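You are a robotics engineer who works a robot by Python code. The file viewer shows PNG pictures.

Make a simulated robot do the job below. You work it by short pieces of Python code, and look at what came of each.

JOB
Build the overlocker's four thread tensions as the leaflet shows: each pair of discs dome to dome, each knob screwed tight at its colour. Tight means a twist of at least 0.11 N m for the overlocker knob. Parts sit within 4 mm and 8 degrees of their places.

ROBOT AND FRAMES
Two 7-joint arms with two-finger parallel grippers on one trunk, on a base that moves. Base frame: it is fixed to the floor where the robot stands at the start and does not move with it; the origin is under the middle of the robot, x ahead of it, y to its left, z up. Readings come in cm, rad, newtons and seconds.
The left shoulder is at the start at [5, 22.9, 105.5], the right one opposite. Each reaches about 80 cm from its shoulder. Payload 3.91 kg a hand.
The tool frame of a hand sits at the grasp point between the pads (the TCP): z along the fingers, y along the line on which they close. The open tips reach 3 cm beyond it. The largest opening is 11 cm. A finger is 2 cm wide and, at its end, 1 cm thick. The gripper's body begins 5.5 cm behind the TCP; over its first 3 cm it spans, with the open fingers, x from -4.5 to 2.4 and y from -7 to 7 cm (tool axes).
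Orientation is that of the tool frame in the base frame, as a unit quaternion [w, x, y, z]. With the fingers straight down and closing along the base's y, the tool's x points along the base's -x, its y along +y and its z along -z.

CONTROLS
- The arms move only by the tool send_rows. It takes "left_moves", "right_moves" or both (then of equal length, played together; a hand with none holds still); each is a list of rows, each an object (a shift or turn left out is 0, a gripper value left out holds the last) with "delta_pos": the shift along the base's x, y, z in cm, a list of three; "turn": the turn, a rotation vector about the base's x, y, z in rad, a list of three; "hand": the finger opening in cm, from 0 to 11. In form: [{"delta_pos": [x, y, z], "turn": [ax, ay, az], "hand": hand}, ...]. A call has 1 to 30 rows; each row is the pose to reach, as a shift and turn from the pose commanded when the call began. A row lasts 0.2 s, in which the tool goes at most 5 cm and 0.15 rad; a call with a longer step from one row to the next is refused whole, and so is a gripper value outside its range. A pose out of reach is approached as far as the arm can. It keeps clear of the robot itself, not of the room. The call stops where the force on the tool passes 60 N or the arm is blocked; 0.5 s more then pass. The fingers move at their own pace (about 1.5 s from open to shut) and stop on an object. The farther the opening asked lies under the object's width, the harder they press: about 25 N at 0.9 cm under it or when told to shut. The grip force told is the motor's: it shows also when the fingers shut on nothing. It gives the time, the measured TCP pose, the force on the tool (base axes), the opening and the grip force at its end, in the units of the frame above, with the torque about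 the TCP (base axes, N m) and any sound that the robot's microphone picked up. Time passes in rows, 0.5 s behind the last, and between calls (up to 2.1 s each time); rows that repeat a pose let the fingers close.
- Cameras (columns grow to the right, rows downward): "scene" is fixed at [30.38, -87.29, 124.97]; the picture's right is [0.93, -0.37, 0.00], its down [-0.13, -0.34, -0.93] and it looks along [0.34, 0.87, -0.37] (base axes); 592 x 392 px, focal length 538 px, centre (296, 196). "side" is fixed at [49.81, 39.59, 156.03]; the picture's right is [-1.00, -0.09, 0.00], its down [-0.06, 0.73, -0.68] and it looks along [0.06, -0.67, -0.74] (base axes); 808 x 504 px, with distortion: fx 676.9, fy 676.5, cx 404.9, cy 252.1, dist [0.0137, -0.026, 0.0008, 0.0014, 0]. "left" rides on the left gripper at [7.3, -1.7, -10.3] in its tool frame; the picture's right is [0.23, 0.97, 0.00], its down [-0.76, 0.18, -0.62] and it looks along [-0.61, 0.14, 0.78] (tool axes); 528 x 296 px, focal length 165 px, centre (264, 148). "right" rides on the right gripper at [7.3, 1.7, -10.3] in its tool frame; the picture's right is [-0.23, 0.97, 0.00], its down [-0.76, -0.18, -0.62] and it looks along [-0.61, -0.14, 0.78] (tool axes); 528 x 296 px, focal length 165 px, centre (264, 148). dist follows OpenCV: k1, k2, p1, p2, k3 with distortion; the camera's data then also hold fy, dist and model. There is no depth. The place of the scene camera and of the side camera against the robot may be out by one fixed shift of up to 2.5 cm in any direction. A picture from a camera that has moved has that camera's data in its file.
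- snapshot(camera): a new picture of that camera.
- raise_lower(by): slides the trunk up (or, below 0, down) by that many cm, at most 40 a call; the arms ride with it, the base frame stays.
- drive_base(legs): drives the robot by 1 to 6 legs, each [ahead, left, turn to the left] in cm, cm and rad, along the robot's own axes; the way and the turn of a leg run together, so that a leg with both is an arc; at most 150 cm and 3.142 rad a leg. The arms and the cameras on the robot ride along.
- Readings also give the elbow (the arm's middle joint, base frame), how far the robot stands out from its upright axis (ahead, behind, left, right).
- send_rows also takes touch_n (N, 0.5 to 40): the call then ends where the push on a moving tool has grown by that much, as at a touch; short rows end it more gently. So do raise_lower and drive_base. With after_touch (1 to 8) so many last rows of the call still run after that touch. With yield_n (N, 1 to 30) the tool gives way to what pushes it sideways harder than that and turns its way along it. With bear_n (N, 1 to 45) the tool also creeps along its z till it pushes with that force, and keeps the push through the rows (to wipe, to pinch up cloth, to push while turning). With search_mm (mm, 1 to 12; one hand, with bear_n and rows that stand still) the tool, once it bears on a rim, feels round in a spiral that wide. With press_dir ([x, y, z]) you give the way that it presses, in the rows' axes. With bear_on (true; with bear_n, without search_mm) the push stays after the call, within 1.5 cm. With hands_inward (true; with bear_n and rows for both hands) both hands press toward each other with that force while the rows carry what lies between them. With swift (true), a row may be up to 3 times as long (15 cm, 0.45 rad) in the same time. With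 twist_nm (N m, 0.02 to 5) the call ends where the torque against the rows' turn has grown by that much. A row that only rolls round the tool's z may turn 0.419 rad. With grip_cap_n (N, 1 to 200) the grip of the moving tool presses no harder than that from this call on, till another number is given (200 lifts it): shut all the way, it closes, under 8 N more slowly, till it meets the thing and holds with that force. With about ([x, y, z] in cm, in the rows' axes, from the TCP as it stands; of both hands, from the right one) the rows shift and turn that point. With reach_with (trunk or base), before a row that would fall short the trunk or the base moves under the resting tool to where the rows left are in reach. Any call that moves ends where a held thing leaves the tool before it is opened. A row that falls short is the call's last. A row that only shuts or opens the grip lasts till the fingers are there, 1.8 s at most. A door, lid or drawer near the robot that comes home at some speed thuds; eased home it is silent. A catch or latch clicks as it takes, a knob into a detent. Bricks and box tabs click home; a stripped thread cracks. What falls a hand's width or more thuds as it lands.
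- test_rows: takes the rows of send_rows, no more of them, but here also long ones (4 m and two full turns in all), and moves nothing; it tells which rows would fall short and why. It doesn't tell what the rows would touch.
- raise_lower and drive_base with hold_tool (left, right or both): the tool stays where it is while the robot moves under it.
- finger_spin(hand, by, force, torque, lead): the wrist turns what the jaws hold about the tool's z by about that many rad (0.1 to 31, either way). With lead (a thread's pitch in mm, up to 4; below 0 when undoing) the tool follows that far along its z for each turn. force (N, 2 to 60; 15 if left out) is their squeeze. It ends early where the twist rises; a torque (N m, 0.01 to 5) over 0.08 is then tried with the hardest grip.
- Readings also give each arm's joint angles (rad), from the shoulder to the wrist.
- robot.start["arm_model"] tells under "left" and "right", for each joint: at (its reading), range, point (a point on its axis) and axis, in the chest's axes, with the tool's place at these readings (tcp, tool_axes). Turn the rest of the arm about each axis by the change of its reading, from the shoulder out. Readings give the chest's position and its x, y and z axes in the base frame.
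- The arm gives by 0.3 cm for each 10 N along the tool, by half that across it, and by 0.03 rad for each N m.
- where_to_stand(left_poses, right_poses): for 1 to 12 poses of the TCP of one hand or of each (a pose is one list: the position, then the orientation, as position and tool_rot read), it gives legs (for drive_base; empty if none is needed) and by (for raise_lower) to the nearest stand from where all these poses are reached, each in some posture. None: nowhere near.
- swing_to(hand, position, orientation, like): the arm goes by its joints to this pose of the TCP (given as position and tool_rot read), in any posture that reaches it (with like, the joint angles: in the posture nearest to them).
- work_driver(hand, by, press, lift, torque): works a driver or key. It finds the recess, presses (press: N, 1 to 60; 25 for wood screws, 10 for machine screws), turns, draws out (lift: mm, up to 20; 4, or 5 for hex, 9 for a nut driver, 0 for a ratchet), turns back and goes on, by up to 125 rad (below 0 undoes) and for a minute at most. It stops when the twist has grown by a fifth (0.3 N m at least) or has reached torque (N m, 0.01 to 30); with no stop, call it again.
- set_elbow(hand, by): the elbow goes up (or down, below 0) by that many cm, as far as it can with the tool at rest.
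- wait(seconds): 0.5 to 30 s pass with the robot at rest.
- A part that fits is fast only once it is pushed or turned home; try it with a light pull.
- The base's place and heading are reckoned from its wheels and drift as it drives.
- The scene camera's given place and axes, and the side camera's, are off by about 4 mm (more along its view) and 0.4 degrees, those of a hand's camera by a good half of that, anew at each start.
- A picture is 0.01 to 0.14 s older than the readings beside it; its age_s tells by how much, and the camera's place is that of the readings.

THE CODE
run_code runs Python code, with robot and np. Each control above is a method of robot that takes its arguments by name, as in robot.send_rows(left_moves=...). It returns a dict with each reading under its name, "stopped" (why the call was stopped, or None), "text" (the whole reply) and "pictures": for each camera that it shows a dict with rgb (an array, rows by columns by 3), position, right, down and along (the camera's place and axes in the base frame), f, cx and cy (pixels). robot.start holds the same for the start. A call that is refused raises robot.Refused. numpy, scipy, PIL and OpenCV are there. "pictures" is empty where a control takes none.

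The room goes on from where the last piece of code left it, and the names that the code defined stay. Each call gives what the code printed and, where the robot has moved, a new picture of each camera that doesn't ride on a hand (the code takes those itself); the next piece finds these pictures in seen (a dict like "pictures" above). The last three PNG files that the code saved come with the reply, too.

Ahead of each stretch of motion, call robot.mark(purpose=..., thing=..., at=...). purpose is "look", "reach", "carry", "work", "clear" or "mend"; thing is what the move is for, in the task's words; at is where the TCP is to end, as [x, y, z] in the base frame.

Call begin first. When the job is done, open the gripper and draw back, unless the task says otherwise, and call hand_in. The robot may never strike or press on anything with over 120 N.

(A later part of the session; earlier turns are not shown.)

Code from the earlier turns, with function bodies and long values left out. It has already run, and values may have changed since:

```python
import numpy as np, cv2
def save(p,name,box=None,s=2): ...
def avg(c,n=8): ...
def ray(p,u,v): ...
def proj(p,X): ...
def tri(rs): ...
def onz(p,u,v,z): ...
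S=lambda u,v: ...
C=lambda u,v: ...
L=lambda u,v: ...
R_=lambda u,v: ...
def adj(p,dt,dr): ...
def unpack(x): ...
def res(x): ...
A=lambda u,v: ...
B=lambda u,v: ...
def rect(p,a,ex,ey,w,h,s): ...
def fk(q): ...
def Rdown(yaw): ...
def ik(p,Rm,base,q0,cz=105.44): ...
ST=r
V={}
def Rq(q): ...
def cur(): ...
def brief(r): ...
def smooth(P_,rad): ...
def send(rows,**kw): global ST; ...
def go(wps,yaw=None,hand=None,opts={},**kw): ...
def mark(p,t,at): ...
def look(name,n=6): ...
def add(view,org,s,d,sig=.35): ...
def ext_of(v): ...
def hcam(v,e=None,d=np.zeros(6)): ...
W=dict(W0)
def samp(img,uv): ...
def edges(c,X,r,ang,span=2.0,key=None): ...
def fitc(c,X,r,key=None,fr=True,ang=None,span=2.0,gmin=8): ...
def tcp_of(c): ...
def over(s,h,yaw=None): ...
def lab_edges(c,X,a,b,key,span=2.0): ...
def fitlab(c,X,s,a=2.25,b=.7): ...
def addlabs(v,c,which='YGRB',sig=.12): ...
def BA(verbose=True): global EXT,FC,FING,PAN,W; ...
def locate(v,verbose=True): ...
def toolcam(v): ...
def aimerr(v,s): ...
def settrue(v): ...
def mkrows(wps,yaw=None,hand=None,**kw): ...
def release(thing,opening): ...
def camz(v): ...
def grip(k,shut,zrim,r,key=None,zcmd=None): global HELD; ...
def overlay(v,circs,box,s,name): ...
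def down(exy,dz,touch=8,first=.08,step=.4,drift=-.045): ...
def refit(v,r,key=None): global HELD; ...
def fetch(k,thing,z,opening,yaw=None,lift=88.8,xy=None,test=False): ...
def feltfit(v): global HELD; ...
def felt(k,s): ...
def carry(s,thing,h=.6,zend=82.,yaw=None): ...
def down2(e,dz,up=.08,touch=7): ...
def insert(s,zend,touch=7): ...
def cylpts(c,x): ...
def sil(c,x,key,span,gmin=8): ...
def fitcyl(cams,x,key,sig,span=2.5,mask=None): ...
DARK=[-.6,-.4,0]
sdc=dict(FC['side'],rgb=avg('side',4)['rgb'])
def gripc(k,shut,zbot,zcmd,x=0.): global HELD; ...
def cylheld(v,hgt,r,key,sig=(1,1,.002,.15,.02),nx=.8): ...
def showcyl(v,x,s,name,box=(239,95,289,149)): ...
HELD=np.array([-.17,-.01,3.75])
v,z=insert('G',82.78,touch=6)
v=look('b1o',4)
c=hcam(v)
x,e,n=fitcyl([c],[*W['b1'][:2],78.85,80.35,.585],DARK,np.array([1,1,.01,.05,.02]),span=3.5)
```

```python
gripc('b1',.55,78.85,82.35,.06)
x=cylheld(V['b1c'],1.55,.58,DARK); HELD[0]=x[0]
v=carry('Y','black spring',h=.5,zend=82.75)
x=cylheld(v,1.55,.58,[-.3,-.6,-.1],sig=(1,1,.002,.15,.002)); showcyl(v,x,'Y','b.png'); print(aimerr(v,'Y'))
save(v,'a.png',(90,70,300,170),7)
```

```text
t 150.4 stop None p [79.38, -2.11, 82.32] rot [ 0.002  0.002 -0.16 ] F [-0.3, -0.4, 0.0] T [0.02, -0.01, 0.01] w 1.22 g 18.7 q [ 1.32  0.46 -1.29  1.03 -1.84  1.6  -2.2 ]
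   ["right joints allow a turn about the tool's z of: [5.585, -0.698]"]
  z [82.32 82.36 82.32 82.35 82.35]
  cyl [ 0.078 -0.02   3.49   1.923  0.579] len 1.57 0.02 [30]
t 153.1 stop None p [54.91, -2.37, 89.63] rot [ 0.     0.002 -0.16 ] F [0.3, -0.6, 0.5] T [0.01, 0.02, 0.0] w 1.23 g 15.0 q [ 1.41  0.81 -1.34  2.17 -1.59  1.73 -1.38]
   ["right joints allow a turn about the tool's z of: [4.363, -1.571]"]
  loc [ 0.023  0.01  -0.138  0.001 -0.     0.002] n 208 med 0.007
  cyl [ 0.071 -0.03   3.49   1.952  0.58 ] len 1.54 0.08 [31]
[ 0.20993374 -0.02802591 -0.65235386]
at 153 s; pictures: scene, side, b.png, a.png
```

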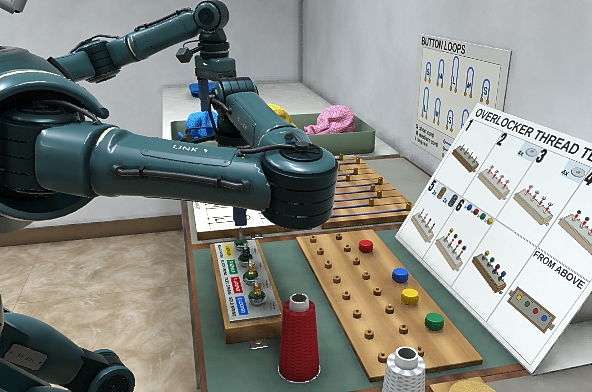

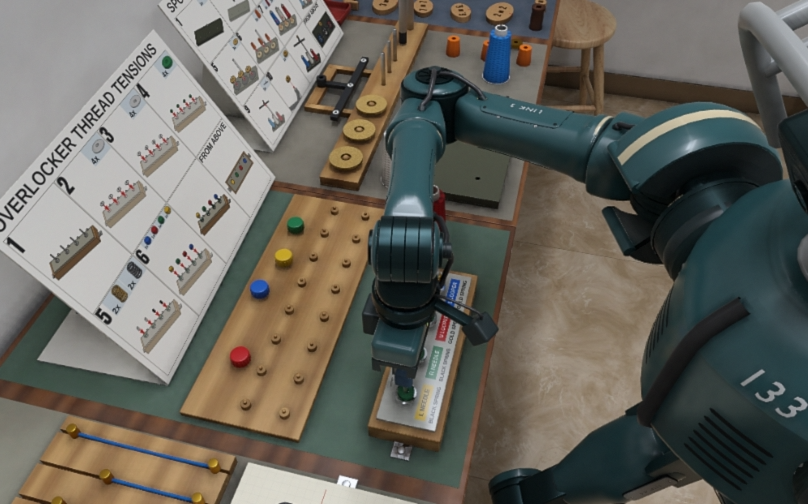

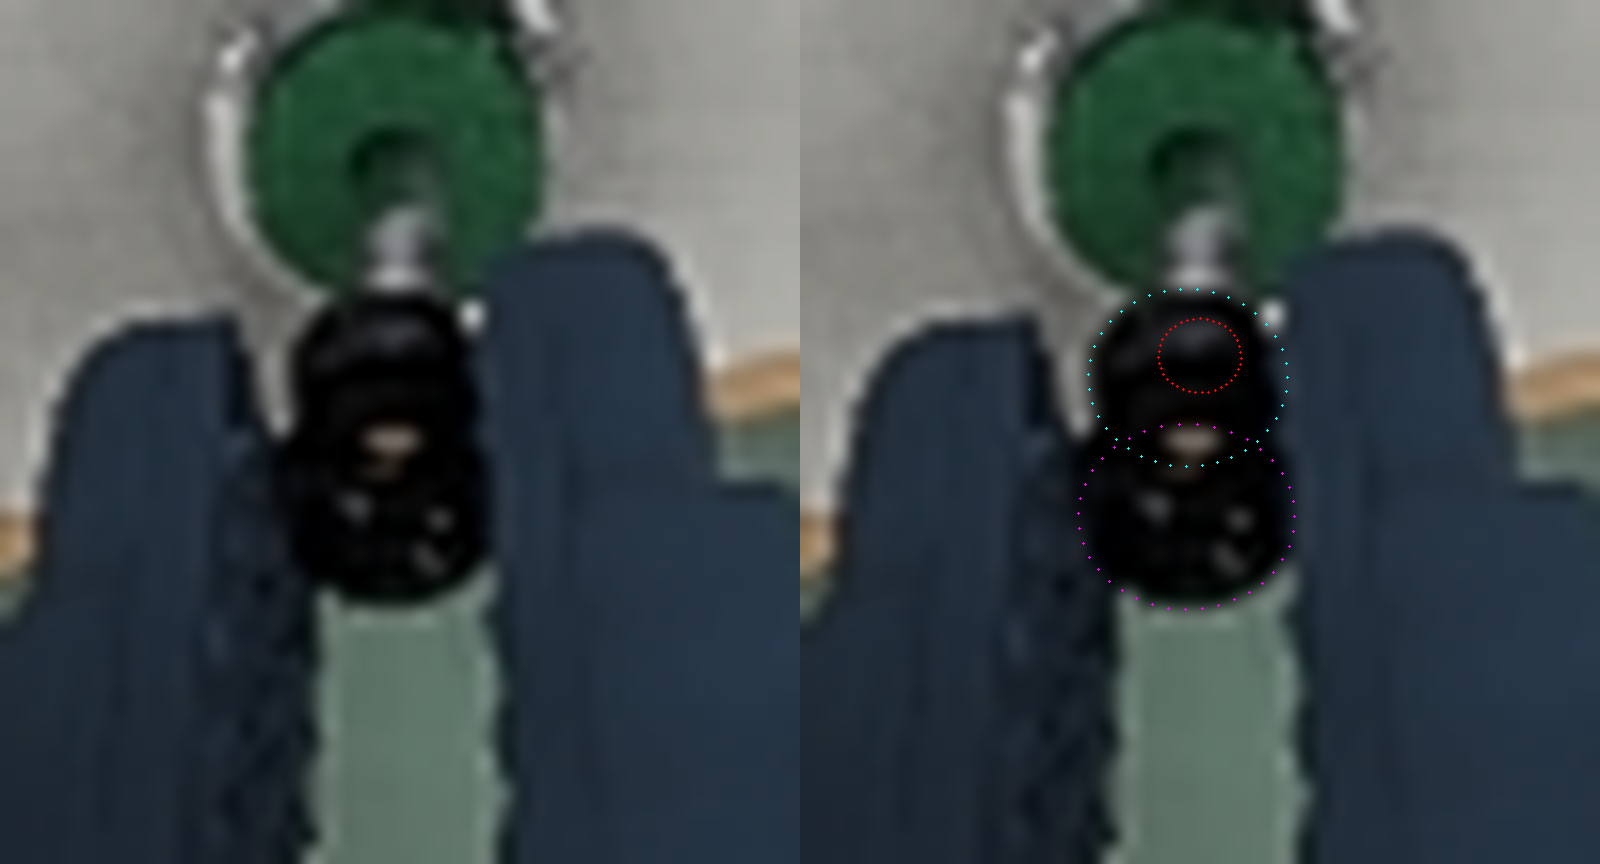

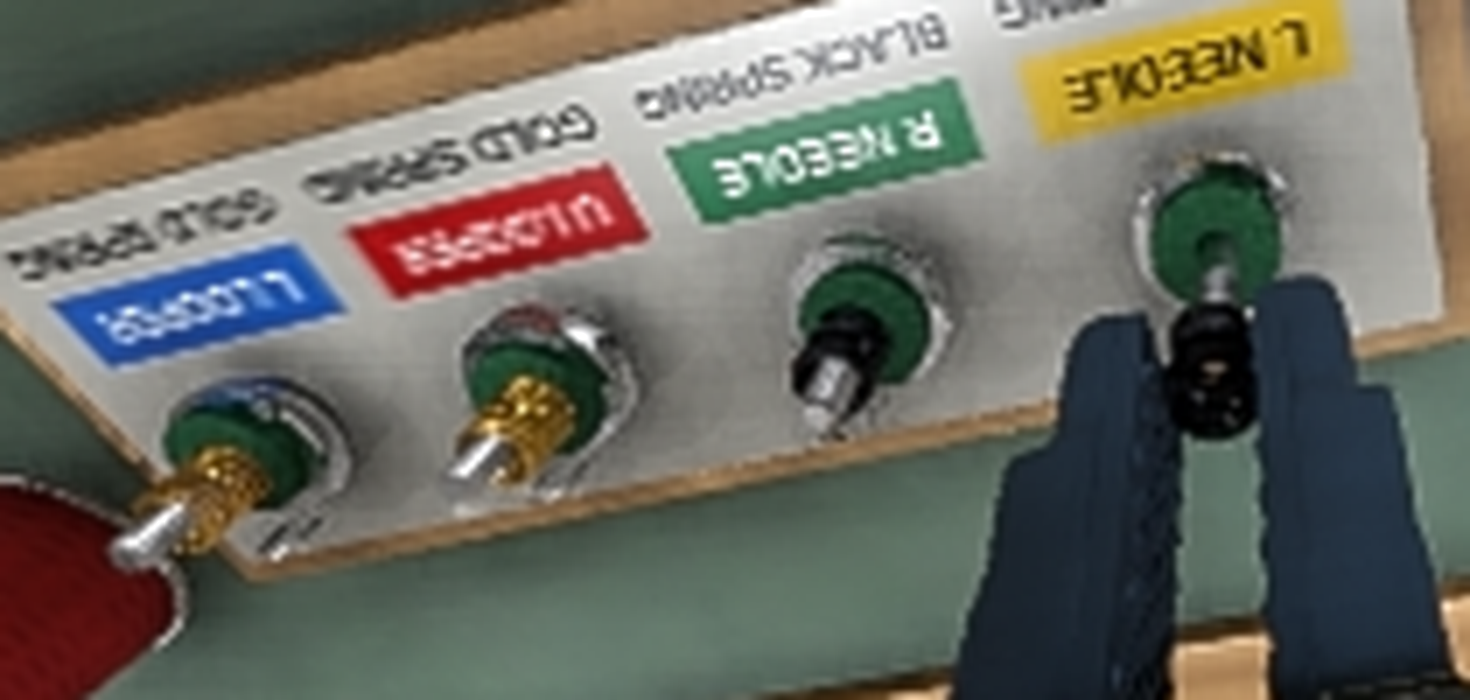

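```python
HELD=np.array([.075,-.02,3.49])
v,z=insert('Y',82.82,touch=6); save(v,'a.png',(170,60,315,150),7)
assert z<83.05
release('black spring',2.4)
for k,xy in dict(kr=[77.47,-7.36],kb=[77.6,-19.0],ky=[75.42,-25.27],kg=[75.02,-32.28]).items(): W[k]=np.r_[xy,80.4]
KK={'ky':[0,0,-1],'kr':[.3,-1,0],'kb':[-1,0,.5],'kg':[-1,0,0]}
def knob_hover(k,name):
    p,_=cur(); tg=np.r_[W[k][:2],84.6]; mark('reach',name,[*tg[:2],82.45])
    go([[p[0],p[1],max(90.,p[2]+3)],[tg[0],tg[1],88.5],tg],hand=3.8,rad=3.5,acc=1.0,turn_from=.15,turn_to=.85,hand_from=.15)
def knobfit(k,name,png=None):
    v=look(name,6); v['tcp'][2]=(v['tcp'][2]+camz(v))/2; c=hcam(v); x,e,n=fitcyl([c],[*W[k][:2],79.13,80.4,1.29],KK[k],np.array([1,1,.1,.01,.03]),span=3); t=v['R'].T@([x[0],x[1],80.4]-v['tcp']); print('  knob',x.round(2),e,n,'tool',t.round(3))
    if png: overlay(v,[(c,[x[0],x[1],x[3]],x[4],(255,0,0)),(c,x[:3],x[4],(0,255,255))],(239,90,289,150),15,png)
    return v,x
knob_hover('ky','yellow knob'); v,x=knobfit('ky','kyh','b.png')
```

```text
loc [ 0.003 -0.    -0.011  0.    -0.     0.001] n 208 med 0.007
  settled by [ 0.003 -0.    -0.011]
  aim [ 0.206 -0.016 -0.642]
t 155.7 stop None p [55.16, -2.41, 86.32] rot [ 0.     0.002 -0.16 ] F [-0.3, 0.6, 1.8] T [0.02, 0.01, -0.02] w 1.21 g 14.8 q [ 1.35  0.82 -1.38  2.17 -1.68  1.68 -1.4 ]
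   ["right joints allow a turn about the tool's z of: [4.363, -1.571]"]
  loc [ 0.085 -0.012  0.031  0.001 -0.     0.002] n 208 med 0.007
  part at [ 0.104 -0.046] z 82.86 want 82.82
t 156.3 stop None p [55.16, -2.42, 86.32] rot [ 0.002  0.002 -0.16 ] F [0.2, -0.4, 1.2] T [0.03, 0.0, 0.0] w 2.4 g 0.0 q [ 1.35  0.82 -1.38  2.17 -1.68  1.68 -1.4 ]
   ["right joints allow a turn about the tool's z of: [4.363, -1.571]"]
t 159.2 stop None p [75.51, -25.22, 84.43] rot [ 0.002  0.002 -0.158] F [-0.4, 0.5, -0.2] T [0.01, -0.01, -0.02] w 3.8 g 0.1 q [ 1.34  1.08 -1.34  1.38 -1.68  1.58 -2.45]
   ["right joints allow a turn about the tool's z of: [5.411, -0.524]"]
  knob [ 75.37 -25.33  79.5   80.4    1.28] 0.2 [60] tool [ 0.114 -0.138  4.04 ]
at 159 s; pictures: scene, side, a.png, b.png
```

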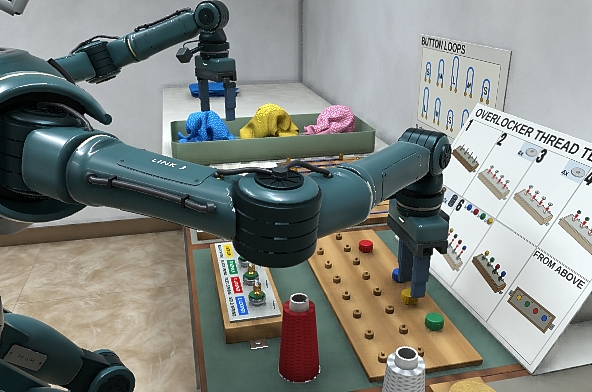

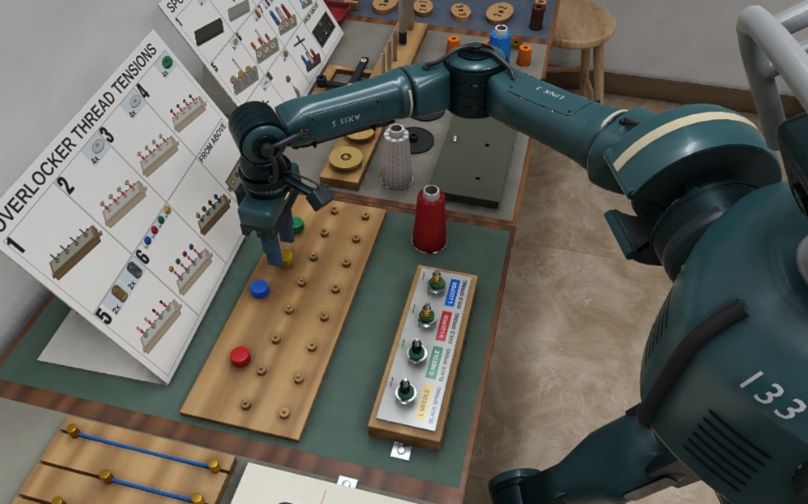

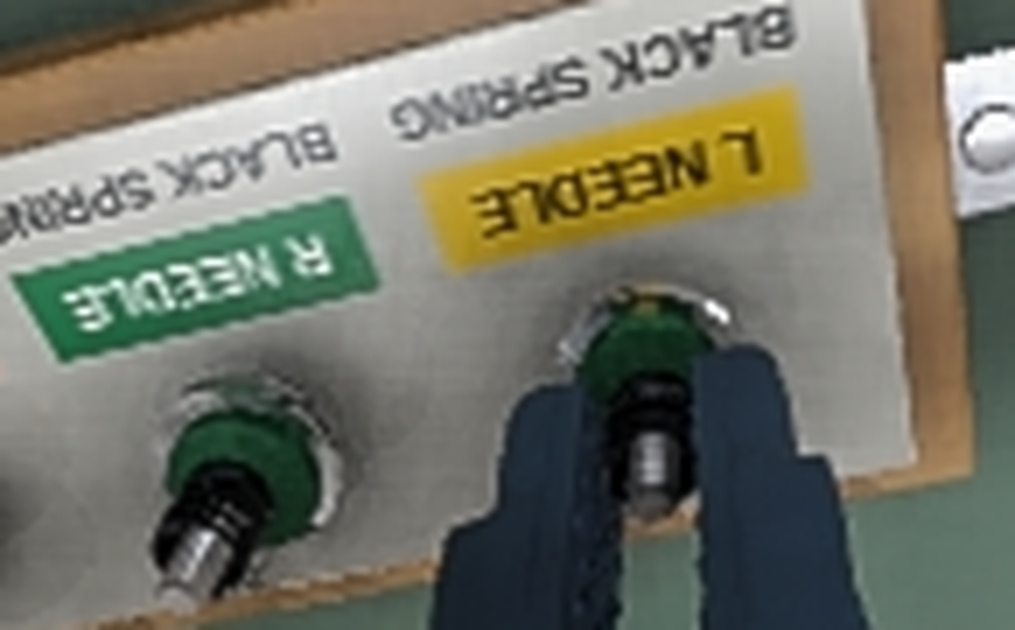

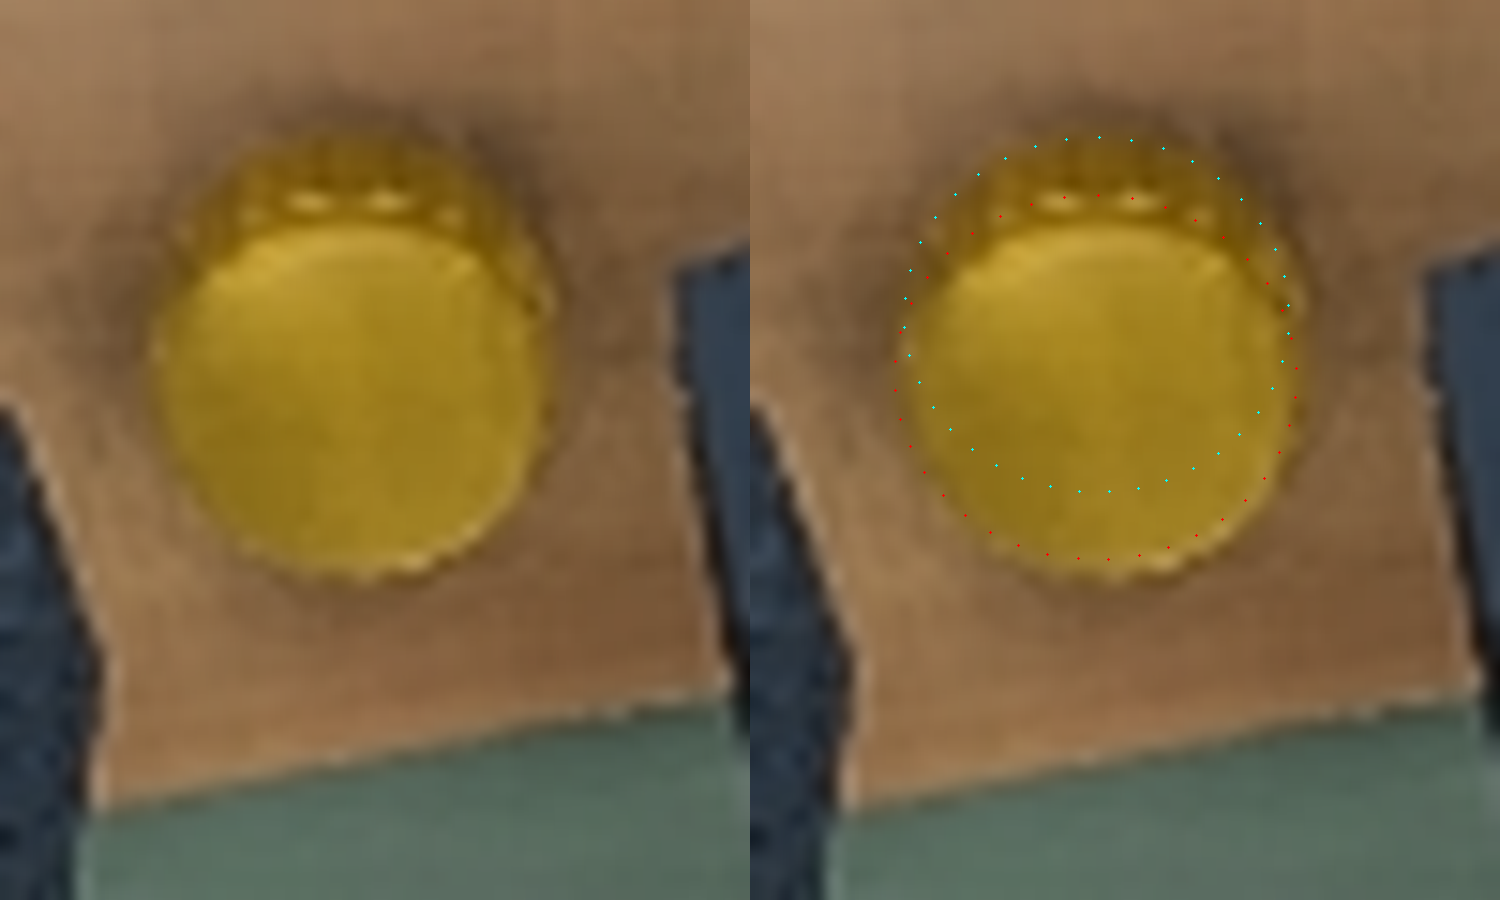

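```python
KT={'ky':[0,1,-.7],'kr':[1,-1,0],'kb':[-.7,0,1],'kg':[-1,1,0]}
for k,vs in[('ky',['kyh','f4o','d1h','g1o','d8o']),('kr',['f4o','f3o','kyh','b1o']),('kb',['kyh','d8o','g1o','d7o']),('kg',['kyh','d1h','f4o','g1o'])]:
    rs=[]
    for nm,c in [(n,hcam(V[n])) for n in vs]+[('side',sdc),('scene',FC['scene'])]:
        try: X,r_,e,n=fitc(c,[*W[k][:2],80.45],1.22,KT[k],span=2)
        except Exception as ex: continue
        ok=n>58 and e<.04 and 1.1<r_<1.35
        print(k,nm,X.round(2),round(r_,2),round(e,3),n,ok)
        if ok: rs.append(ray(c,*proj(c,X)[0]))
    if len(rs)>1: print('  =>',tri(rs))
v=V['kyh'];c=hcam(v);X,r_,e,n=fitc(c,[*W['ky'][:2],80.45],1.22,KT['ky'],span=2); overlay(v,[(c,X,r_,(255,0,0))],(239,90,289,140),12,'b.png')
```

```text
ky kyh [ 75.49 -25.34  80.45] 1.25 0.021 72 True
ky f4o [ 75.41 -25.45  80.45] 1.22 0.016 68 True
ky d1h [ 75.54 -25.46  80.45] 1.27 0.027 72 True
ky g1o [ 75.62 -25.11  80.45] 1.39 0.011 15 False
ky side [ 75.4  -25.32  80.45] 1.23 0.01 72 True
ky scene [ 75.44 -25.25  80.45] 1.23 0.025 72 True
  => (array([ 75.41224809, -25.32404564,  80.51402414]), [0.04, 0.08, 0.07, 0.06, 0.02])
kr f4o [77.43 -7.42 80.45] 1.24 0.014 69 True
kr f3o [77.36 -7.4  80.45] 1.32 0.012 36 False
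kr kyh [77.59 -7.27 80.45] 1.25 0.016 67 True
kr b1o [77.56 -7.33 80.45] 1.24 0.012 71 True
kr side [77.45 -7.32 80.45] 1.24 0.016 70 True
kr scene [77.59 -7.18 80.45] 1.17 0.033 72 True
  => (array([77.51319378, -7.33388171, 80.46434968]), [0.1, 0.06, 0.04, 0.07, 0.06])
kb kyh [ 77.76 -18.99  80.45] 1.25 0.022 72 True
kb d8o [ 77.74 -18.93  80.45] 1.26 0.017 72 True
kb g1o [ 77.81 -18.85  80.45] 1.24 0.027 71 True
kb d7o [ 78.17 -20.46  80.45] 2.83 0.012 11 False
kb side [ 77.62 -19.01  80.45] 1.23 0.02 71 True
kb scene [ 77.66 -18.87  80.45] 1.27 0.05 72 False
  => (array([ 77.65783293, -18.96560374,  80.53375463]), [0.07, 0.04, 0.09, 0.06])
kg kyh [ 75.12 -32.33  80.45] 1.22 0.012 66 True
kg d1h [ 75.09 -32.42  80.45] 1.18 0.029 70 True
kg f4o [ 75.04 -32.42  80.45] 1.2 0.028 53 False
kg g1o [ 77.36 -29.26  80.45] 5.08 0.013 9 False
kg side [ 75.01 -32.26  80.45] 1.22 0.029 72 True
kg scene [ 75.06 -32.24  80.45] 1.18 0.023 70 True
  => (array([ 75.04513347, -32.27543799,  80.49036472]), [0.05, 0.03, 0.06, 0.02])
at 159 s; pictures: b.png
```

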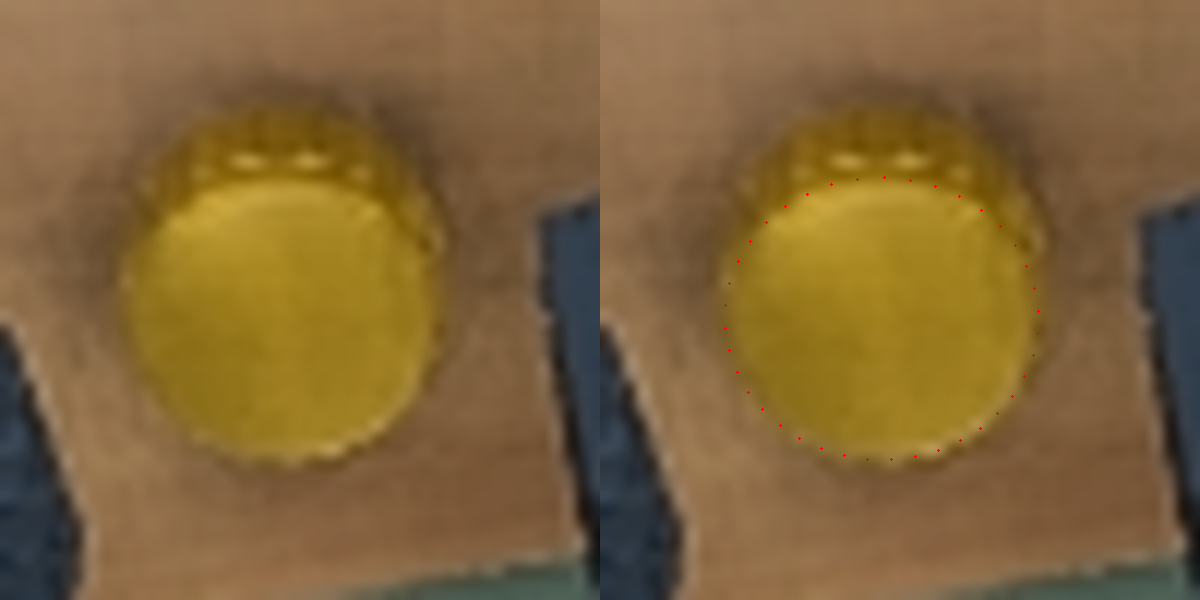

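```python
for k,xy in dict(kr=[77.51,-7.34],kb=[77.66,-18.97],ky=[75.43,-25.32],kg=[75.05,-32.28]).items(): W[k]=np.r_[xy,80.5]
def knobfit(k,name,png=None):
    v=look(name,6); v['tcp'][2]=(v['tcp'][2]+camz(v)+.05)/2; c=hcam(v); X,r_,e,n=fitc(c,W[k],1.24,KT[k],span=3); t=v['R'].T@(X-v['tcp']); print('  knob',X.round(2),round(r_,2),round(e,3),n,'tool',t.round(3),'z',v['tcp'][2].round(2))
    if png: overlay(v,[(c,X,r_,(255,255,255))],(234,90,294,150),12,png)
    return v,X
def knob_down(k,v,X):
    d=np.r_[X[:2]-v['tcp'][:2]+[-.02,0],82.5-v['tcp'][2]]
    send([{'delta_pos':[float(d[0]),float(d[1]),float(d[2]*f)]} for f in(.2,.55,.87,1)])
v,X=knobfit('ky','kyh'); knob_down('ky',v,X); v,X=knobfit('ky','kyo','b.png')
```

```text
knob [ 75.48 -25.33  80.5 ] 1.25 0.021 72 tool [ 3.000e-03 -1.180e-01  3.965e+00] z 84.46
t 160.3 stop None p [75.29, -25.36, 82.5] rot [ 0.002  0.    -0.158] F [-0.6, -0.8, -0.4] T [-0.02, 0.04, 0.02] w 3.8 g 0.0 q [ 1.3   1.08 -1.35  1.38 -1.69  1.53 -2.45]
   ["right joints allow a turn about the tool's z of: [5.411, -0.524]"]
  knob [ 75.35 -25.42  80.5 ] 1.27 0.022 71 tool [-0.071 -0.051  1.945] z 82.44
at 160 s; pictures: scene, side, b.png
```

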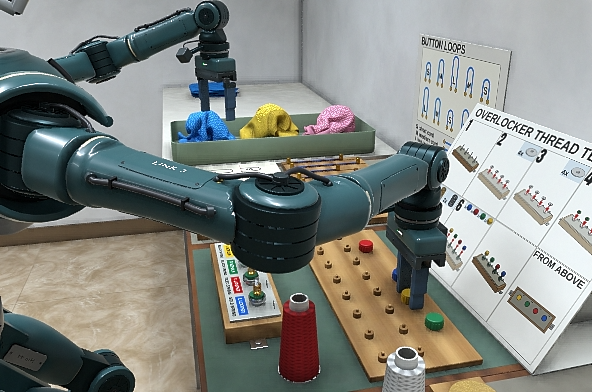

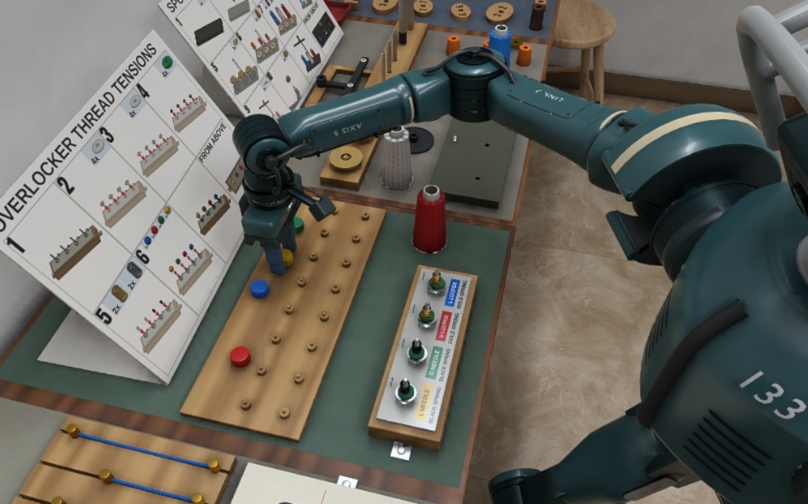

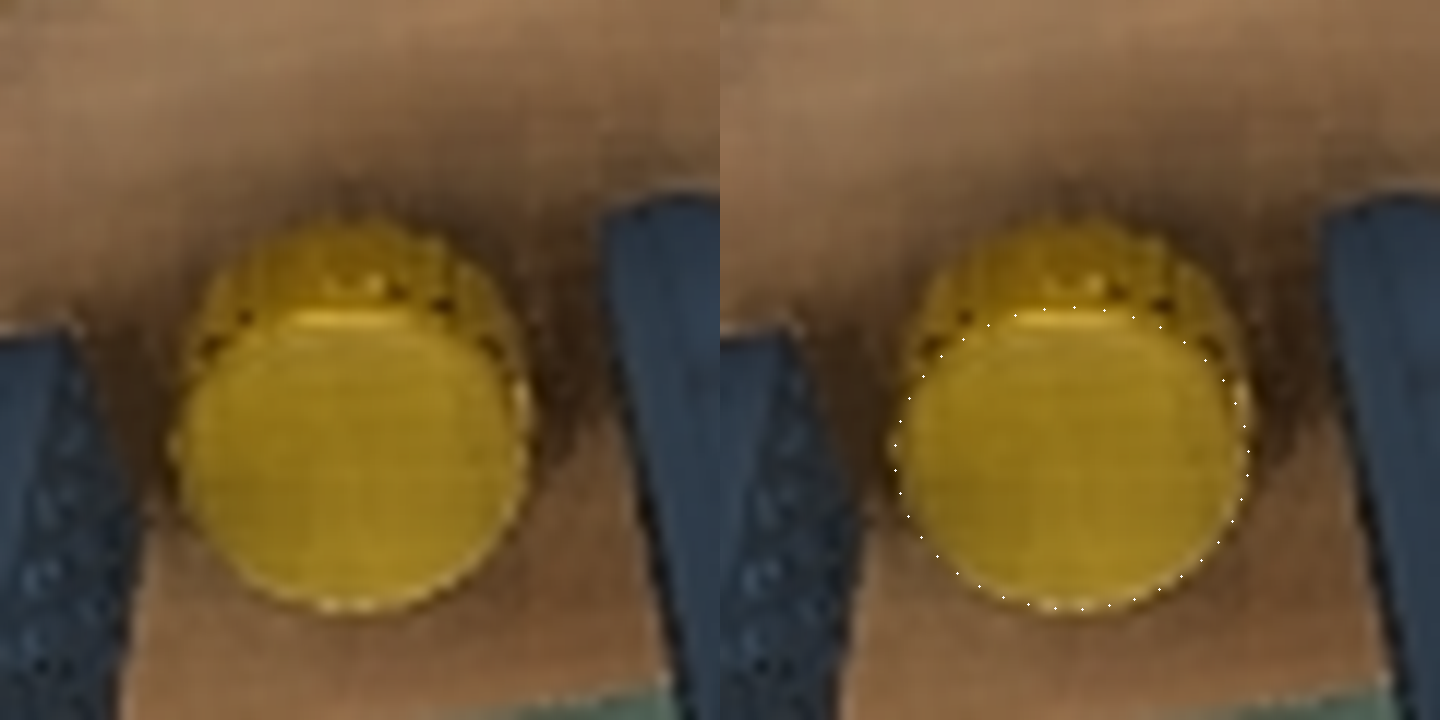

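```python
def knob_grip(k,v,X):
    global HELD,HTOP
    d=X[:2]-v['tcp'][:2]; d=d if np.linalg.norm(d)>.04 else d*0; dp=[float(d[0]),float(d[1]),0.]
    send([{'delta_pos':dp,'hand':3.2},{'delta_pos':dp,'hand':1.7}])
    v2=look(k+'c',4); z=np.mean([v['tcp'][2],v2['tcp'][2],camz(v2)+.05,82.48]); ST['right_position'][2]=z
    HTOP,r_,e,n=fitc(toolcam(v2),[0,0,z-80.5],1.25,KT[k],span=1.8); print('  top in tool',HTOP.round(3),round(r_,2),round(e,3),n)
    HELD=np.array([HTOP[0],-.015,z-78.85])
knob_grip('ky',v,X)
v=carry('Y','yellow knob',h=.5,zend=84.6)
X,r_,e,n=fitc(toolcam(v),HTOP,1.25,KT['ky'],span=1.5); print(X,r_,e,n,aimerr(v,'Y'))
overlay(v,[(toolcam(v),X,r_,(255,255,255)),(v['cam'],W['sY'],.25,(255,0,0))],(234,90,294,150),12,'b.png')
save(avg('scene',4),'a.png',(215,195,275,275),14);save(avg('side',4),'c.png',(370,350,440,420),12)
```

```text
t 161.3 stop None p [75.38, -25.26, 82.46] rot [ 0.002  0.    -0.158] F [0.3, -0.3, 0.3] T [0.0, 0.0, 0.02] w 2.59 g 22.0 q [ 1.3   1.08 -1.35  1.38 -1.69  1.53 -2.45]
   ["right joints allow a turn about the tool's z of: [5.411, -0.524]"]
  top in tool [-0.017  0.004  1.991] 1.28 0.018 71
t 164.4 stop None p [54.98, -2.37, 89.72] rot [ 0.002  0.    -0.158] F [-0.5, 1.1, -0.4] T [0.02, 0.01, -0.02] w 2.59 g 21.8 q [ 1.4   0.81 -1.32  2.17 -1.6   1.74 -1.39]
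   ["right joints allow a turn about the tool's z of: [4.363, -1.571]"]
  loc [ 0.03  -0.006 -0.091  0.001 -0.     0.001] n 208 med 0.007
[-0.027834    0.05662074  1.99125   ] 1.2958559885663394 0.03341106582904396 48 [ 0.03256152  0.00236371 -0.63786529]
at 164 s; pictures: scene, side, b.png, a.png, c.png
```

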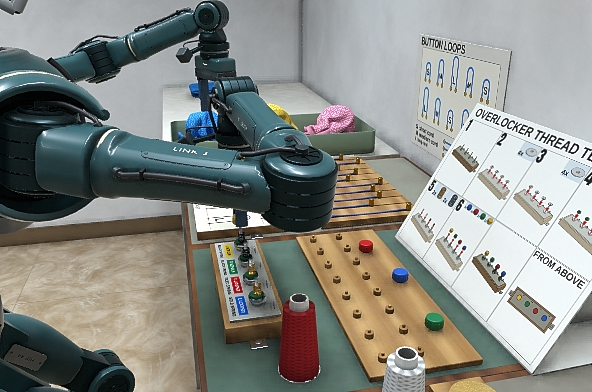

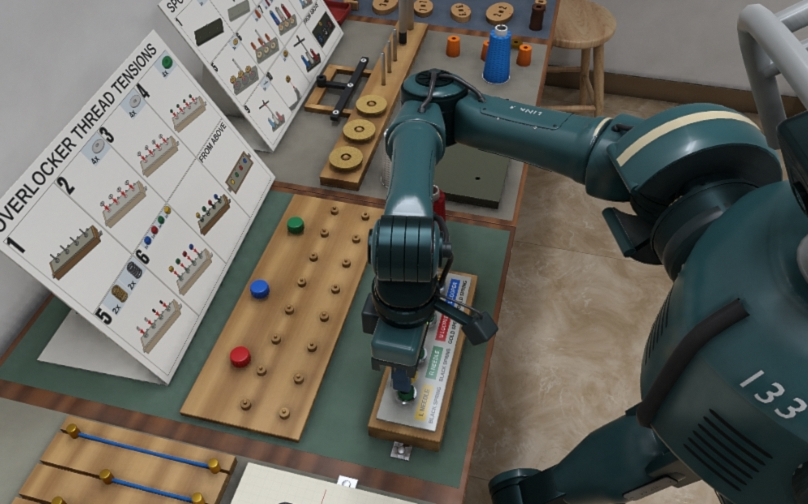

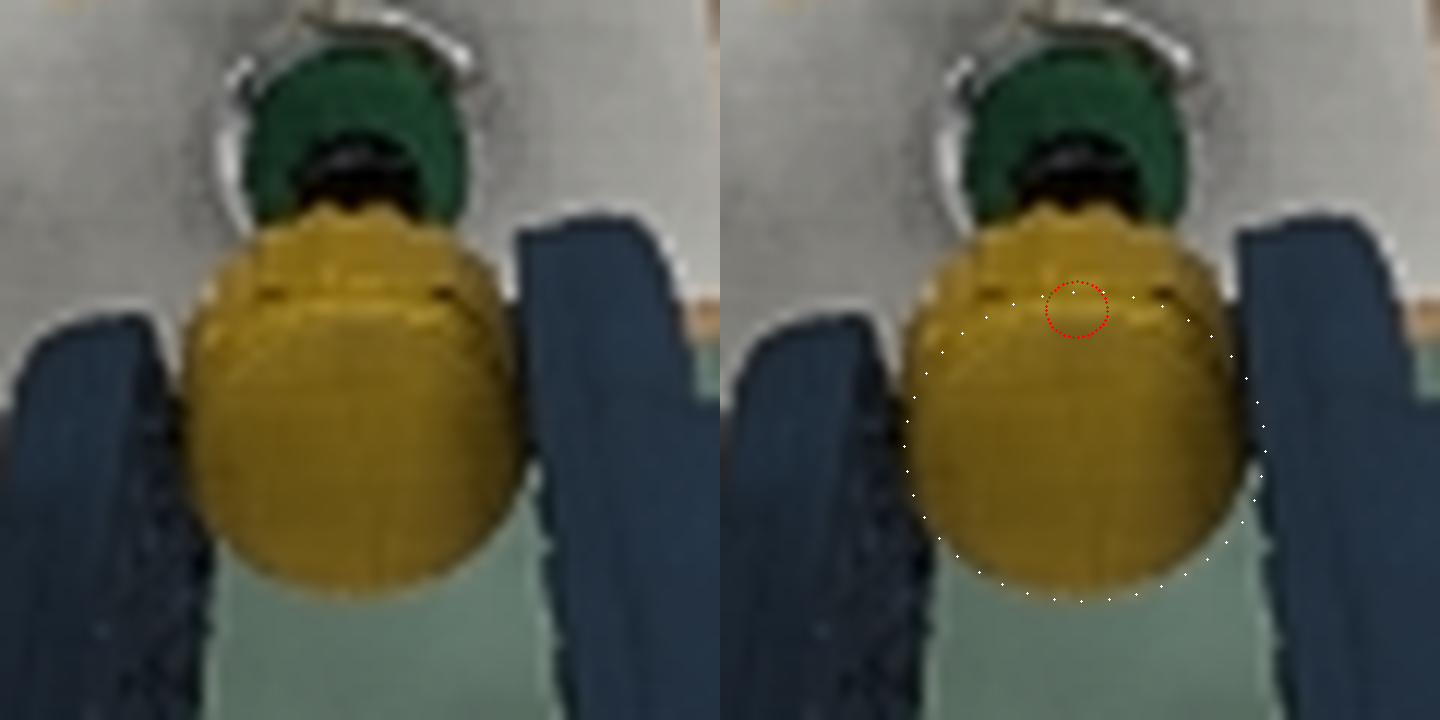

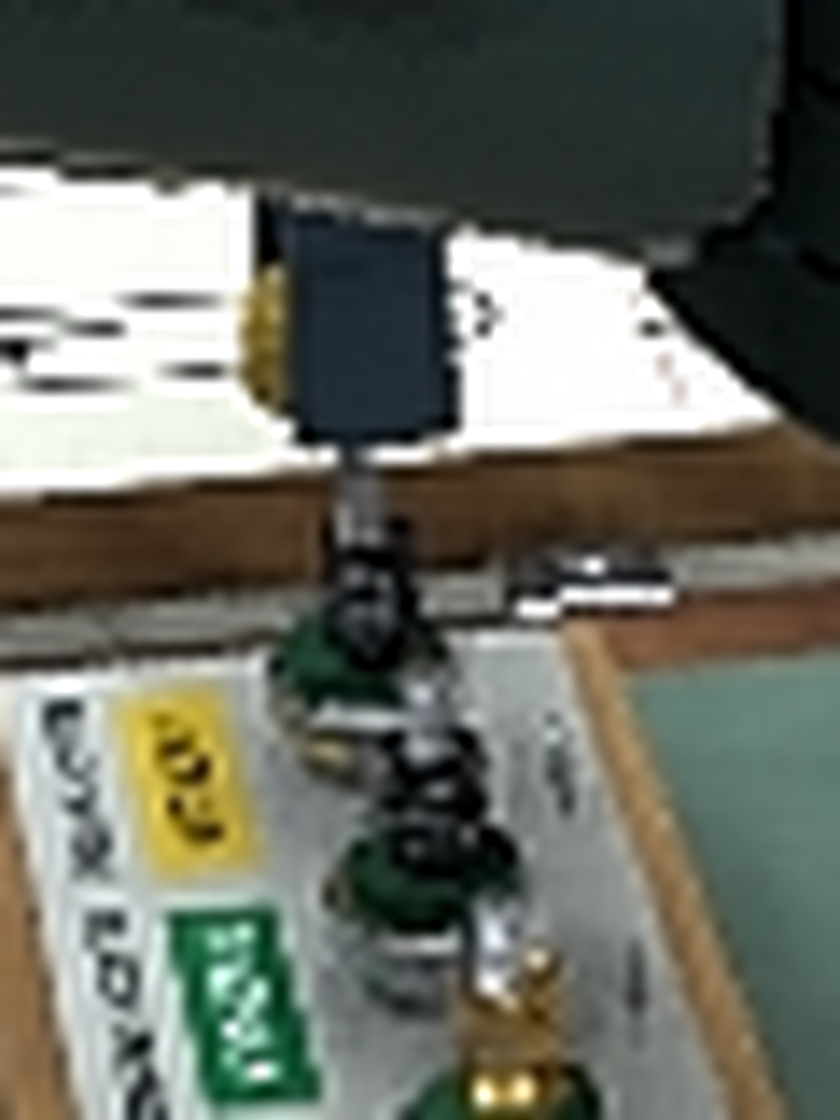

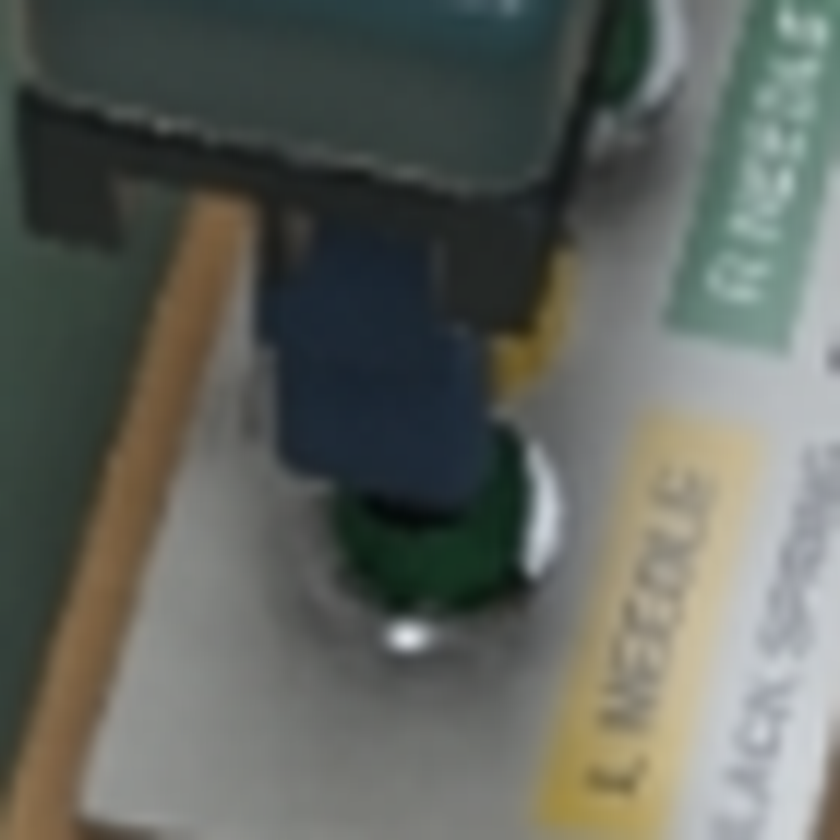

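```python
def knob_set(s,zend=84.25,touch=4):
    v=locate(look('h'+s)); e=aimerr(v,s); print('  aim',e.round(3)); assert np.abs(e[:2]).max()<.4
    zr=(v['true']+v['Rt']@HELD)[2]; rows=[]; z=0
    for st in [.06,.14]+[.2]*28:
        if z>=zr-zend-1e-6: break
        z=min(zr-zend,z+st); rows.append({'delta_pos':[float(e[0]-.02),float(e[1]),-float(z)]})
    send(rows,touch_n=touch)
    v=locate(look('i'+s,4)); settrue(v); h=v['true']+v['Rt']@HELD; print('  knob bottom at',(h-W['s'+s])[:2].round(3),'z',h[2].round(2),'tcp',v['true'].round(2)); return v
v=knob_set('Y'); save(v,'b.png',(234,90,294,150),12)
```

```text
loc [ 0.004 -0.001 -0.012  0.    -0.     0.001] n 208 med 0.007
  aim [ 0.029  0.005 -0.626]
t 166.7 stop stopped in row 9 (right hand): the force on the tool changed by as much as was asked; the commanded pose now lies on the row's line, as far along as the tool got p [54.98, -2.32, 88.43] rot [ 0.002  0.    -0.158] F [-0.5, 0.5, 0.6] T [-0.01, -0.02, 0.02] w 2.59 g 21.5 q [ 1.38  0.81 -1.33  2.17 -1.63  1.72 -1.39]
   ["right joints allow a turn about the tool's z of: [4.363, -1.571]", "stopped in row 9 (right hand): the force on the tool changed by as much as was asked; the commanded pose now lies on the row's line, as far along as the tool got"]
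  loc [ 0.063 -0.047 -0.035  0.001 -0.001  0.   ] n 208 med 0.008
  knob bottom at [0.001 0.007] z 84.75 tcp [55.04 -2.37 88.4 ]
at 167 s; pictures: scene, side, b.png
```

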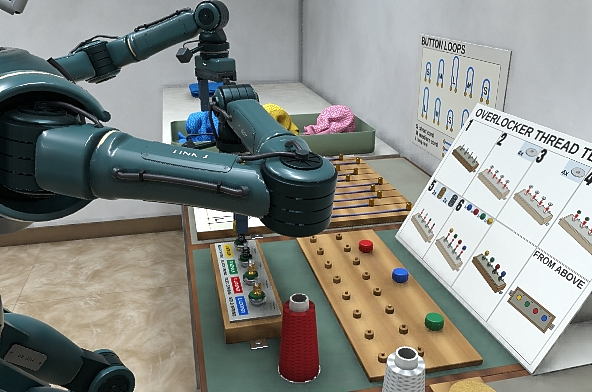

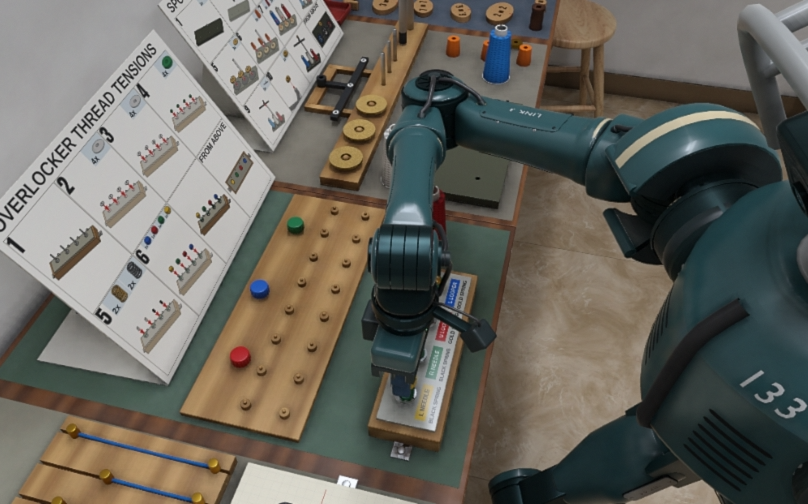

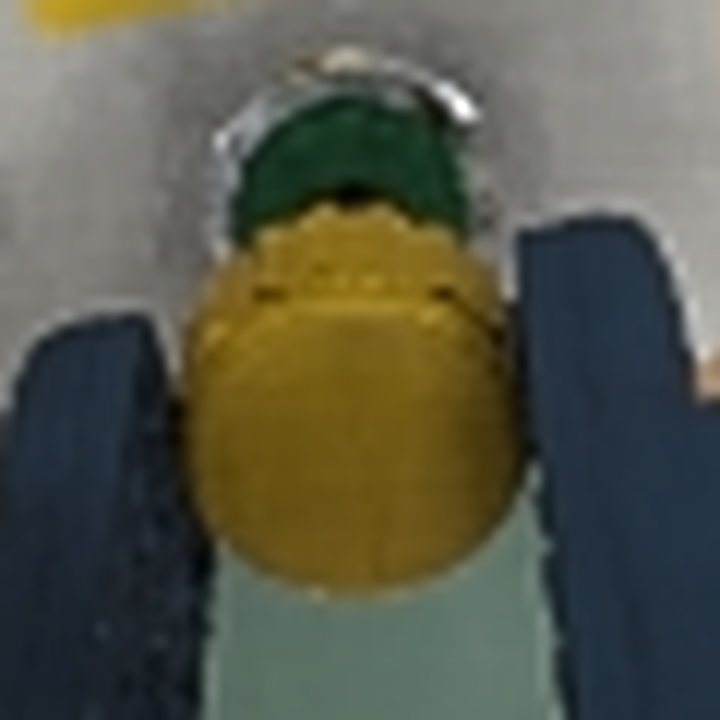

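```python
def rollrows(a,step=.38):
    n=int(np.ceil(abs(a)/step)); inc=np.r_[.5,np.ones(n-1),.5]; f=np.cumsum(inc)/inc.sum()
    return [{'turn':[0.,0.,float(-a*x)]} for x in f]
z0=v['true'][2]; mark('work','yellow knob',v['true']-[0,0,.45])
r=send(rollrows(4.1,.35),bear_n=4,twist_nm=.12); v=look('t1',4); print(camz(v)); save(v,'a.png',s=2.5)
```

```text
t 169.7 stop None p [54.82, -2.33, 88.44] rot [ 0.007 -0.007  2.029] F [-0.9, 3.9, 3.0] T [-0.01, 0.05, 0.03] w 2.59 g 21.4 q [ 1.24  0.78 -1.18  2.17 -1.68  1.82  2.7 ]
   ["right joints allow a turn about the tool's z of: [0.349, -5.585]"]
88.28
at 170 s; pictures: scene, side, a.png
```

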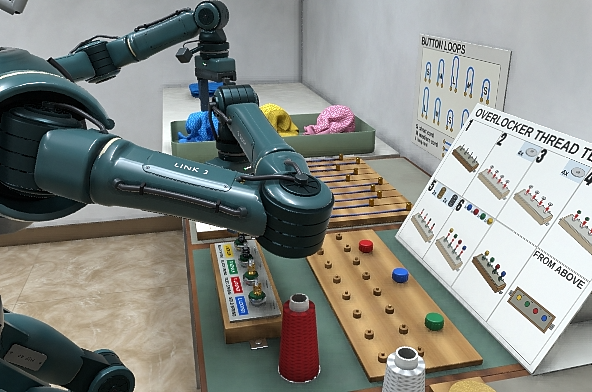

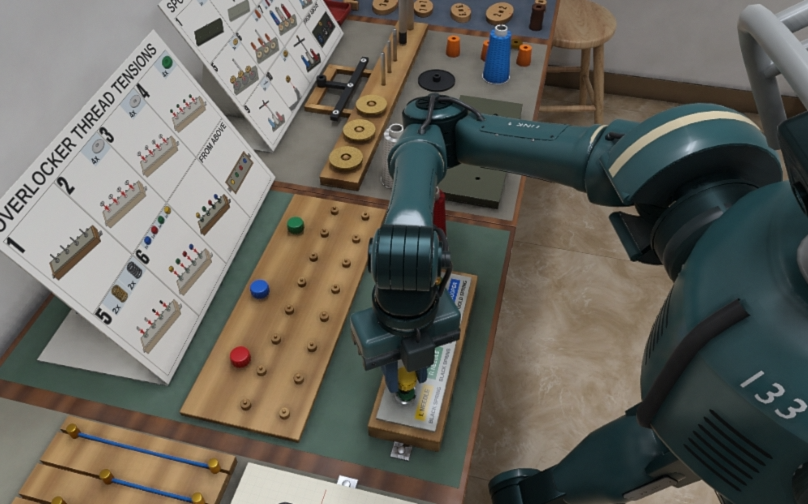

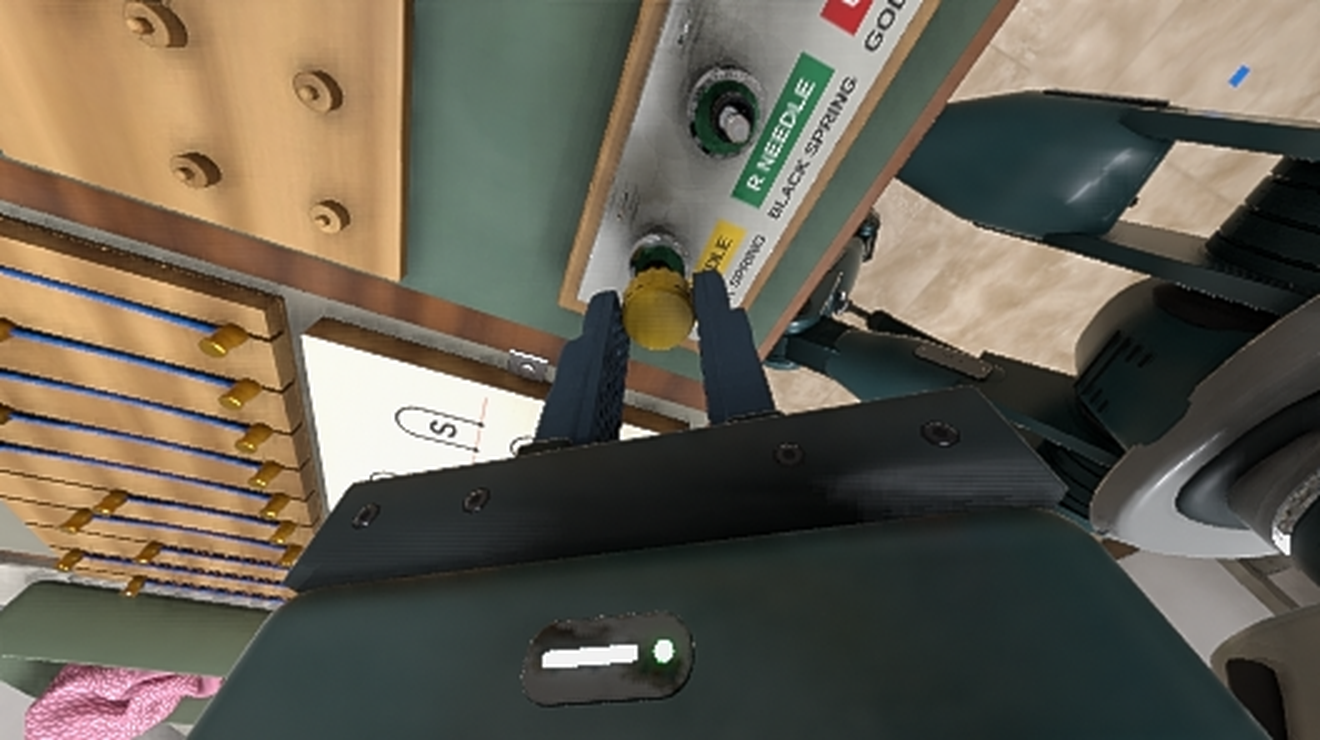

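```python
v=locate(look('t1',8)); print(v['true'],V['iY']['true'],camz(V['iY']),camz(v)); print(fitc(toolcam(v),HTOP,1.25,KT['ky'],span=1.5),fitc(toolcam(V['iY']),HTOP,1.25,KT['ky'],span=1.5))
a=np.hstack([V['iY']['rgb'][90:150,234:294],v['rgb'][90:150,234:294]]); save(a,'a.png',s=12)
save(avg('side',4),'c.png',(370,350,440,420),12)
```

```text
loc [ 0.263 -0.107 -0.099 -0.    -0.    -0.   ] n 96 med 0.008
[55.08326951 -2.4366874  88.34115925] [55.04325202 -2.36732746 88.3952134 ] 88.36 88.28
(array([0.01042495, 0.04888171, 1.99125   ]), np.float64(1.313714015850092), np.float64(0.023384132160528814), np.int64(49)) (array([-0.01922802,  0.04691909,  1.99125   ]), np.float64(1.3026301648087946), np.float64(0.031370738419463584), np.int64(48))
at 170 s; pictures: a.png, c.png
```

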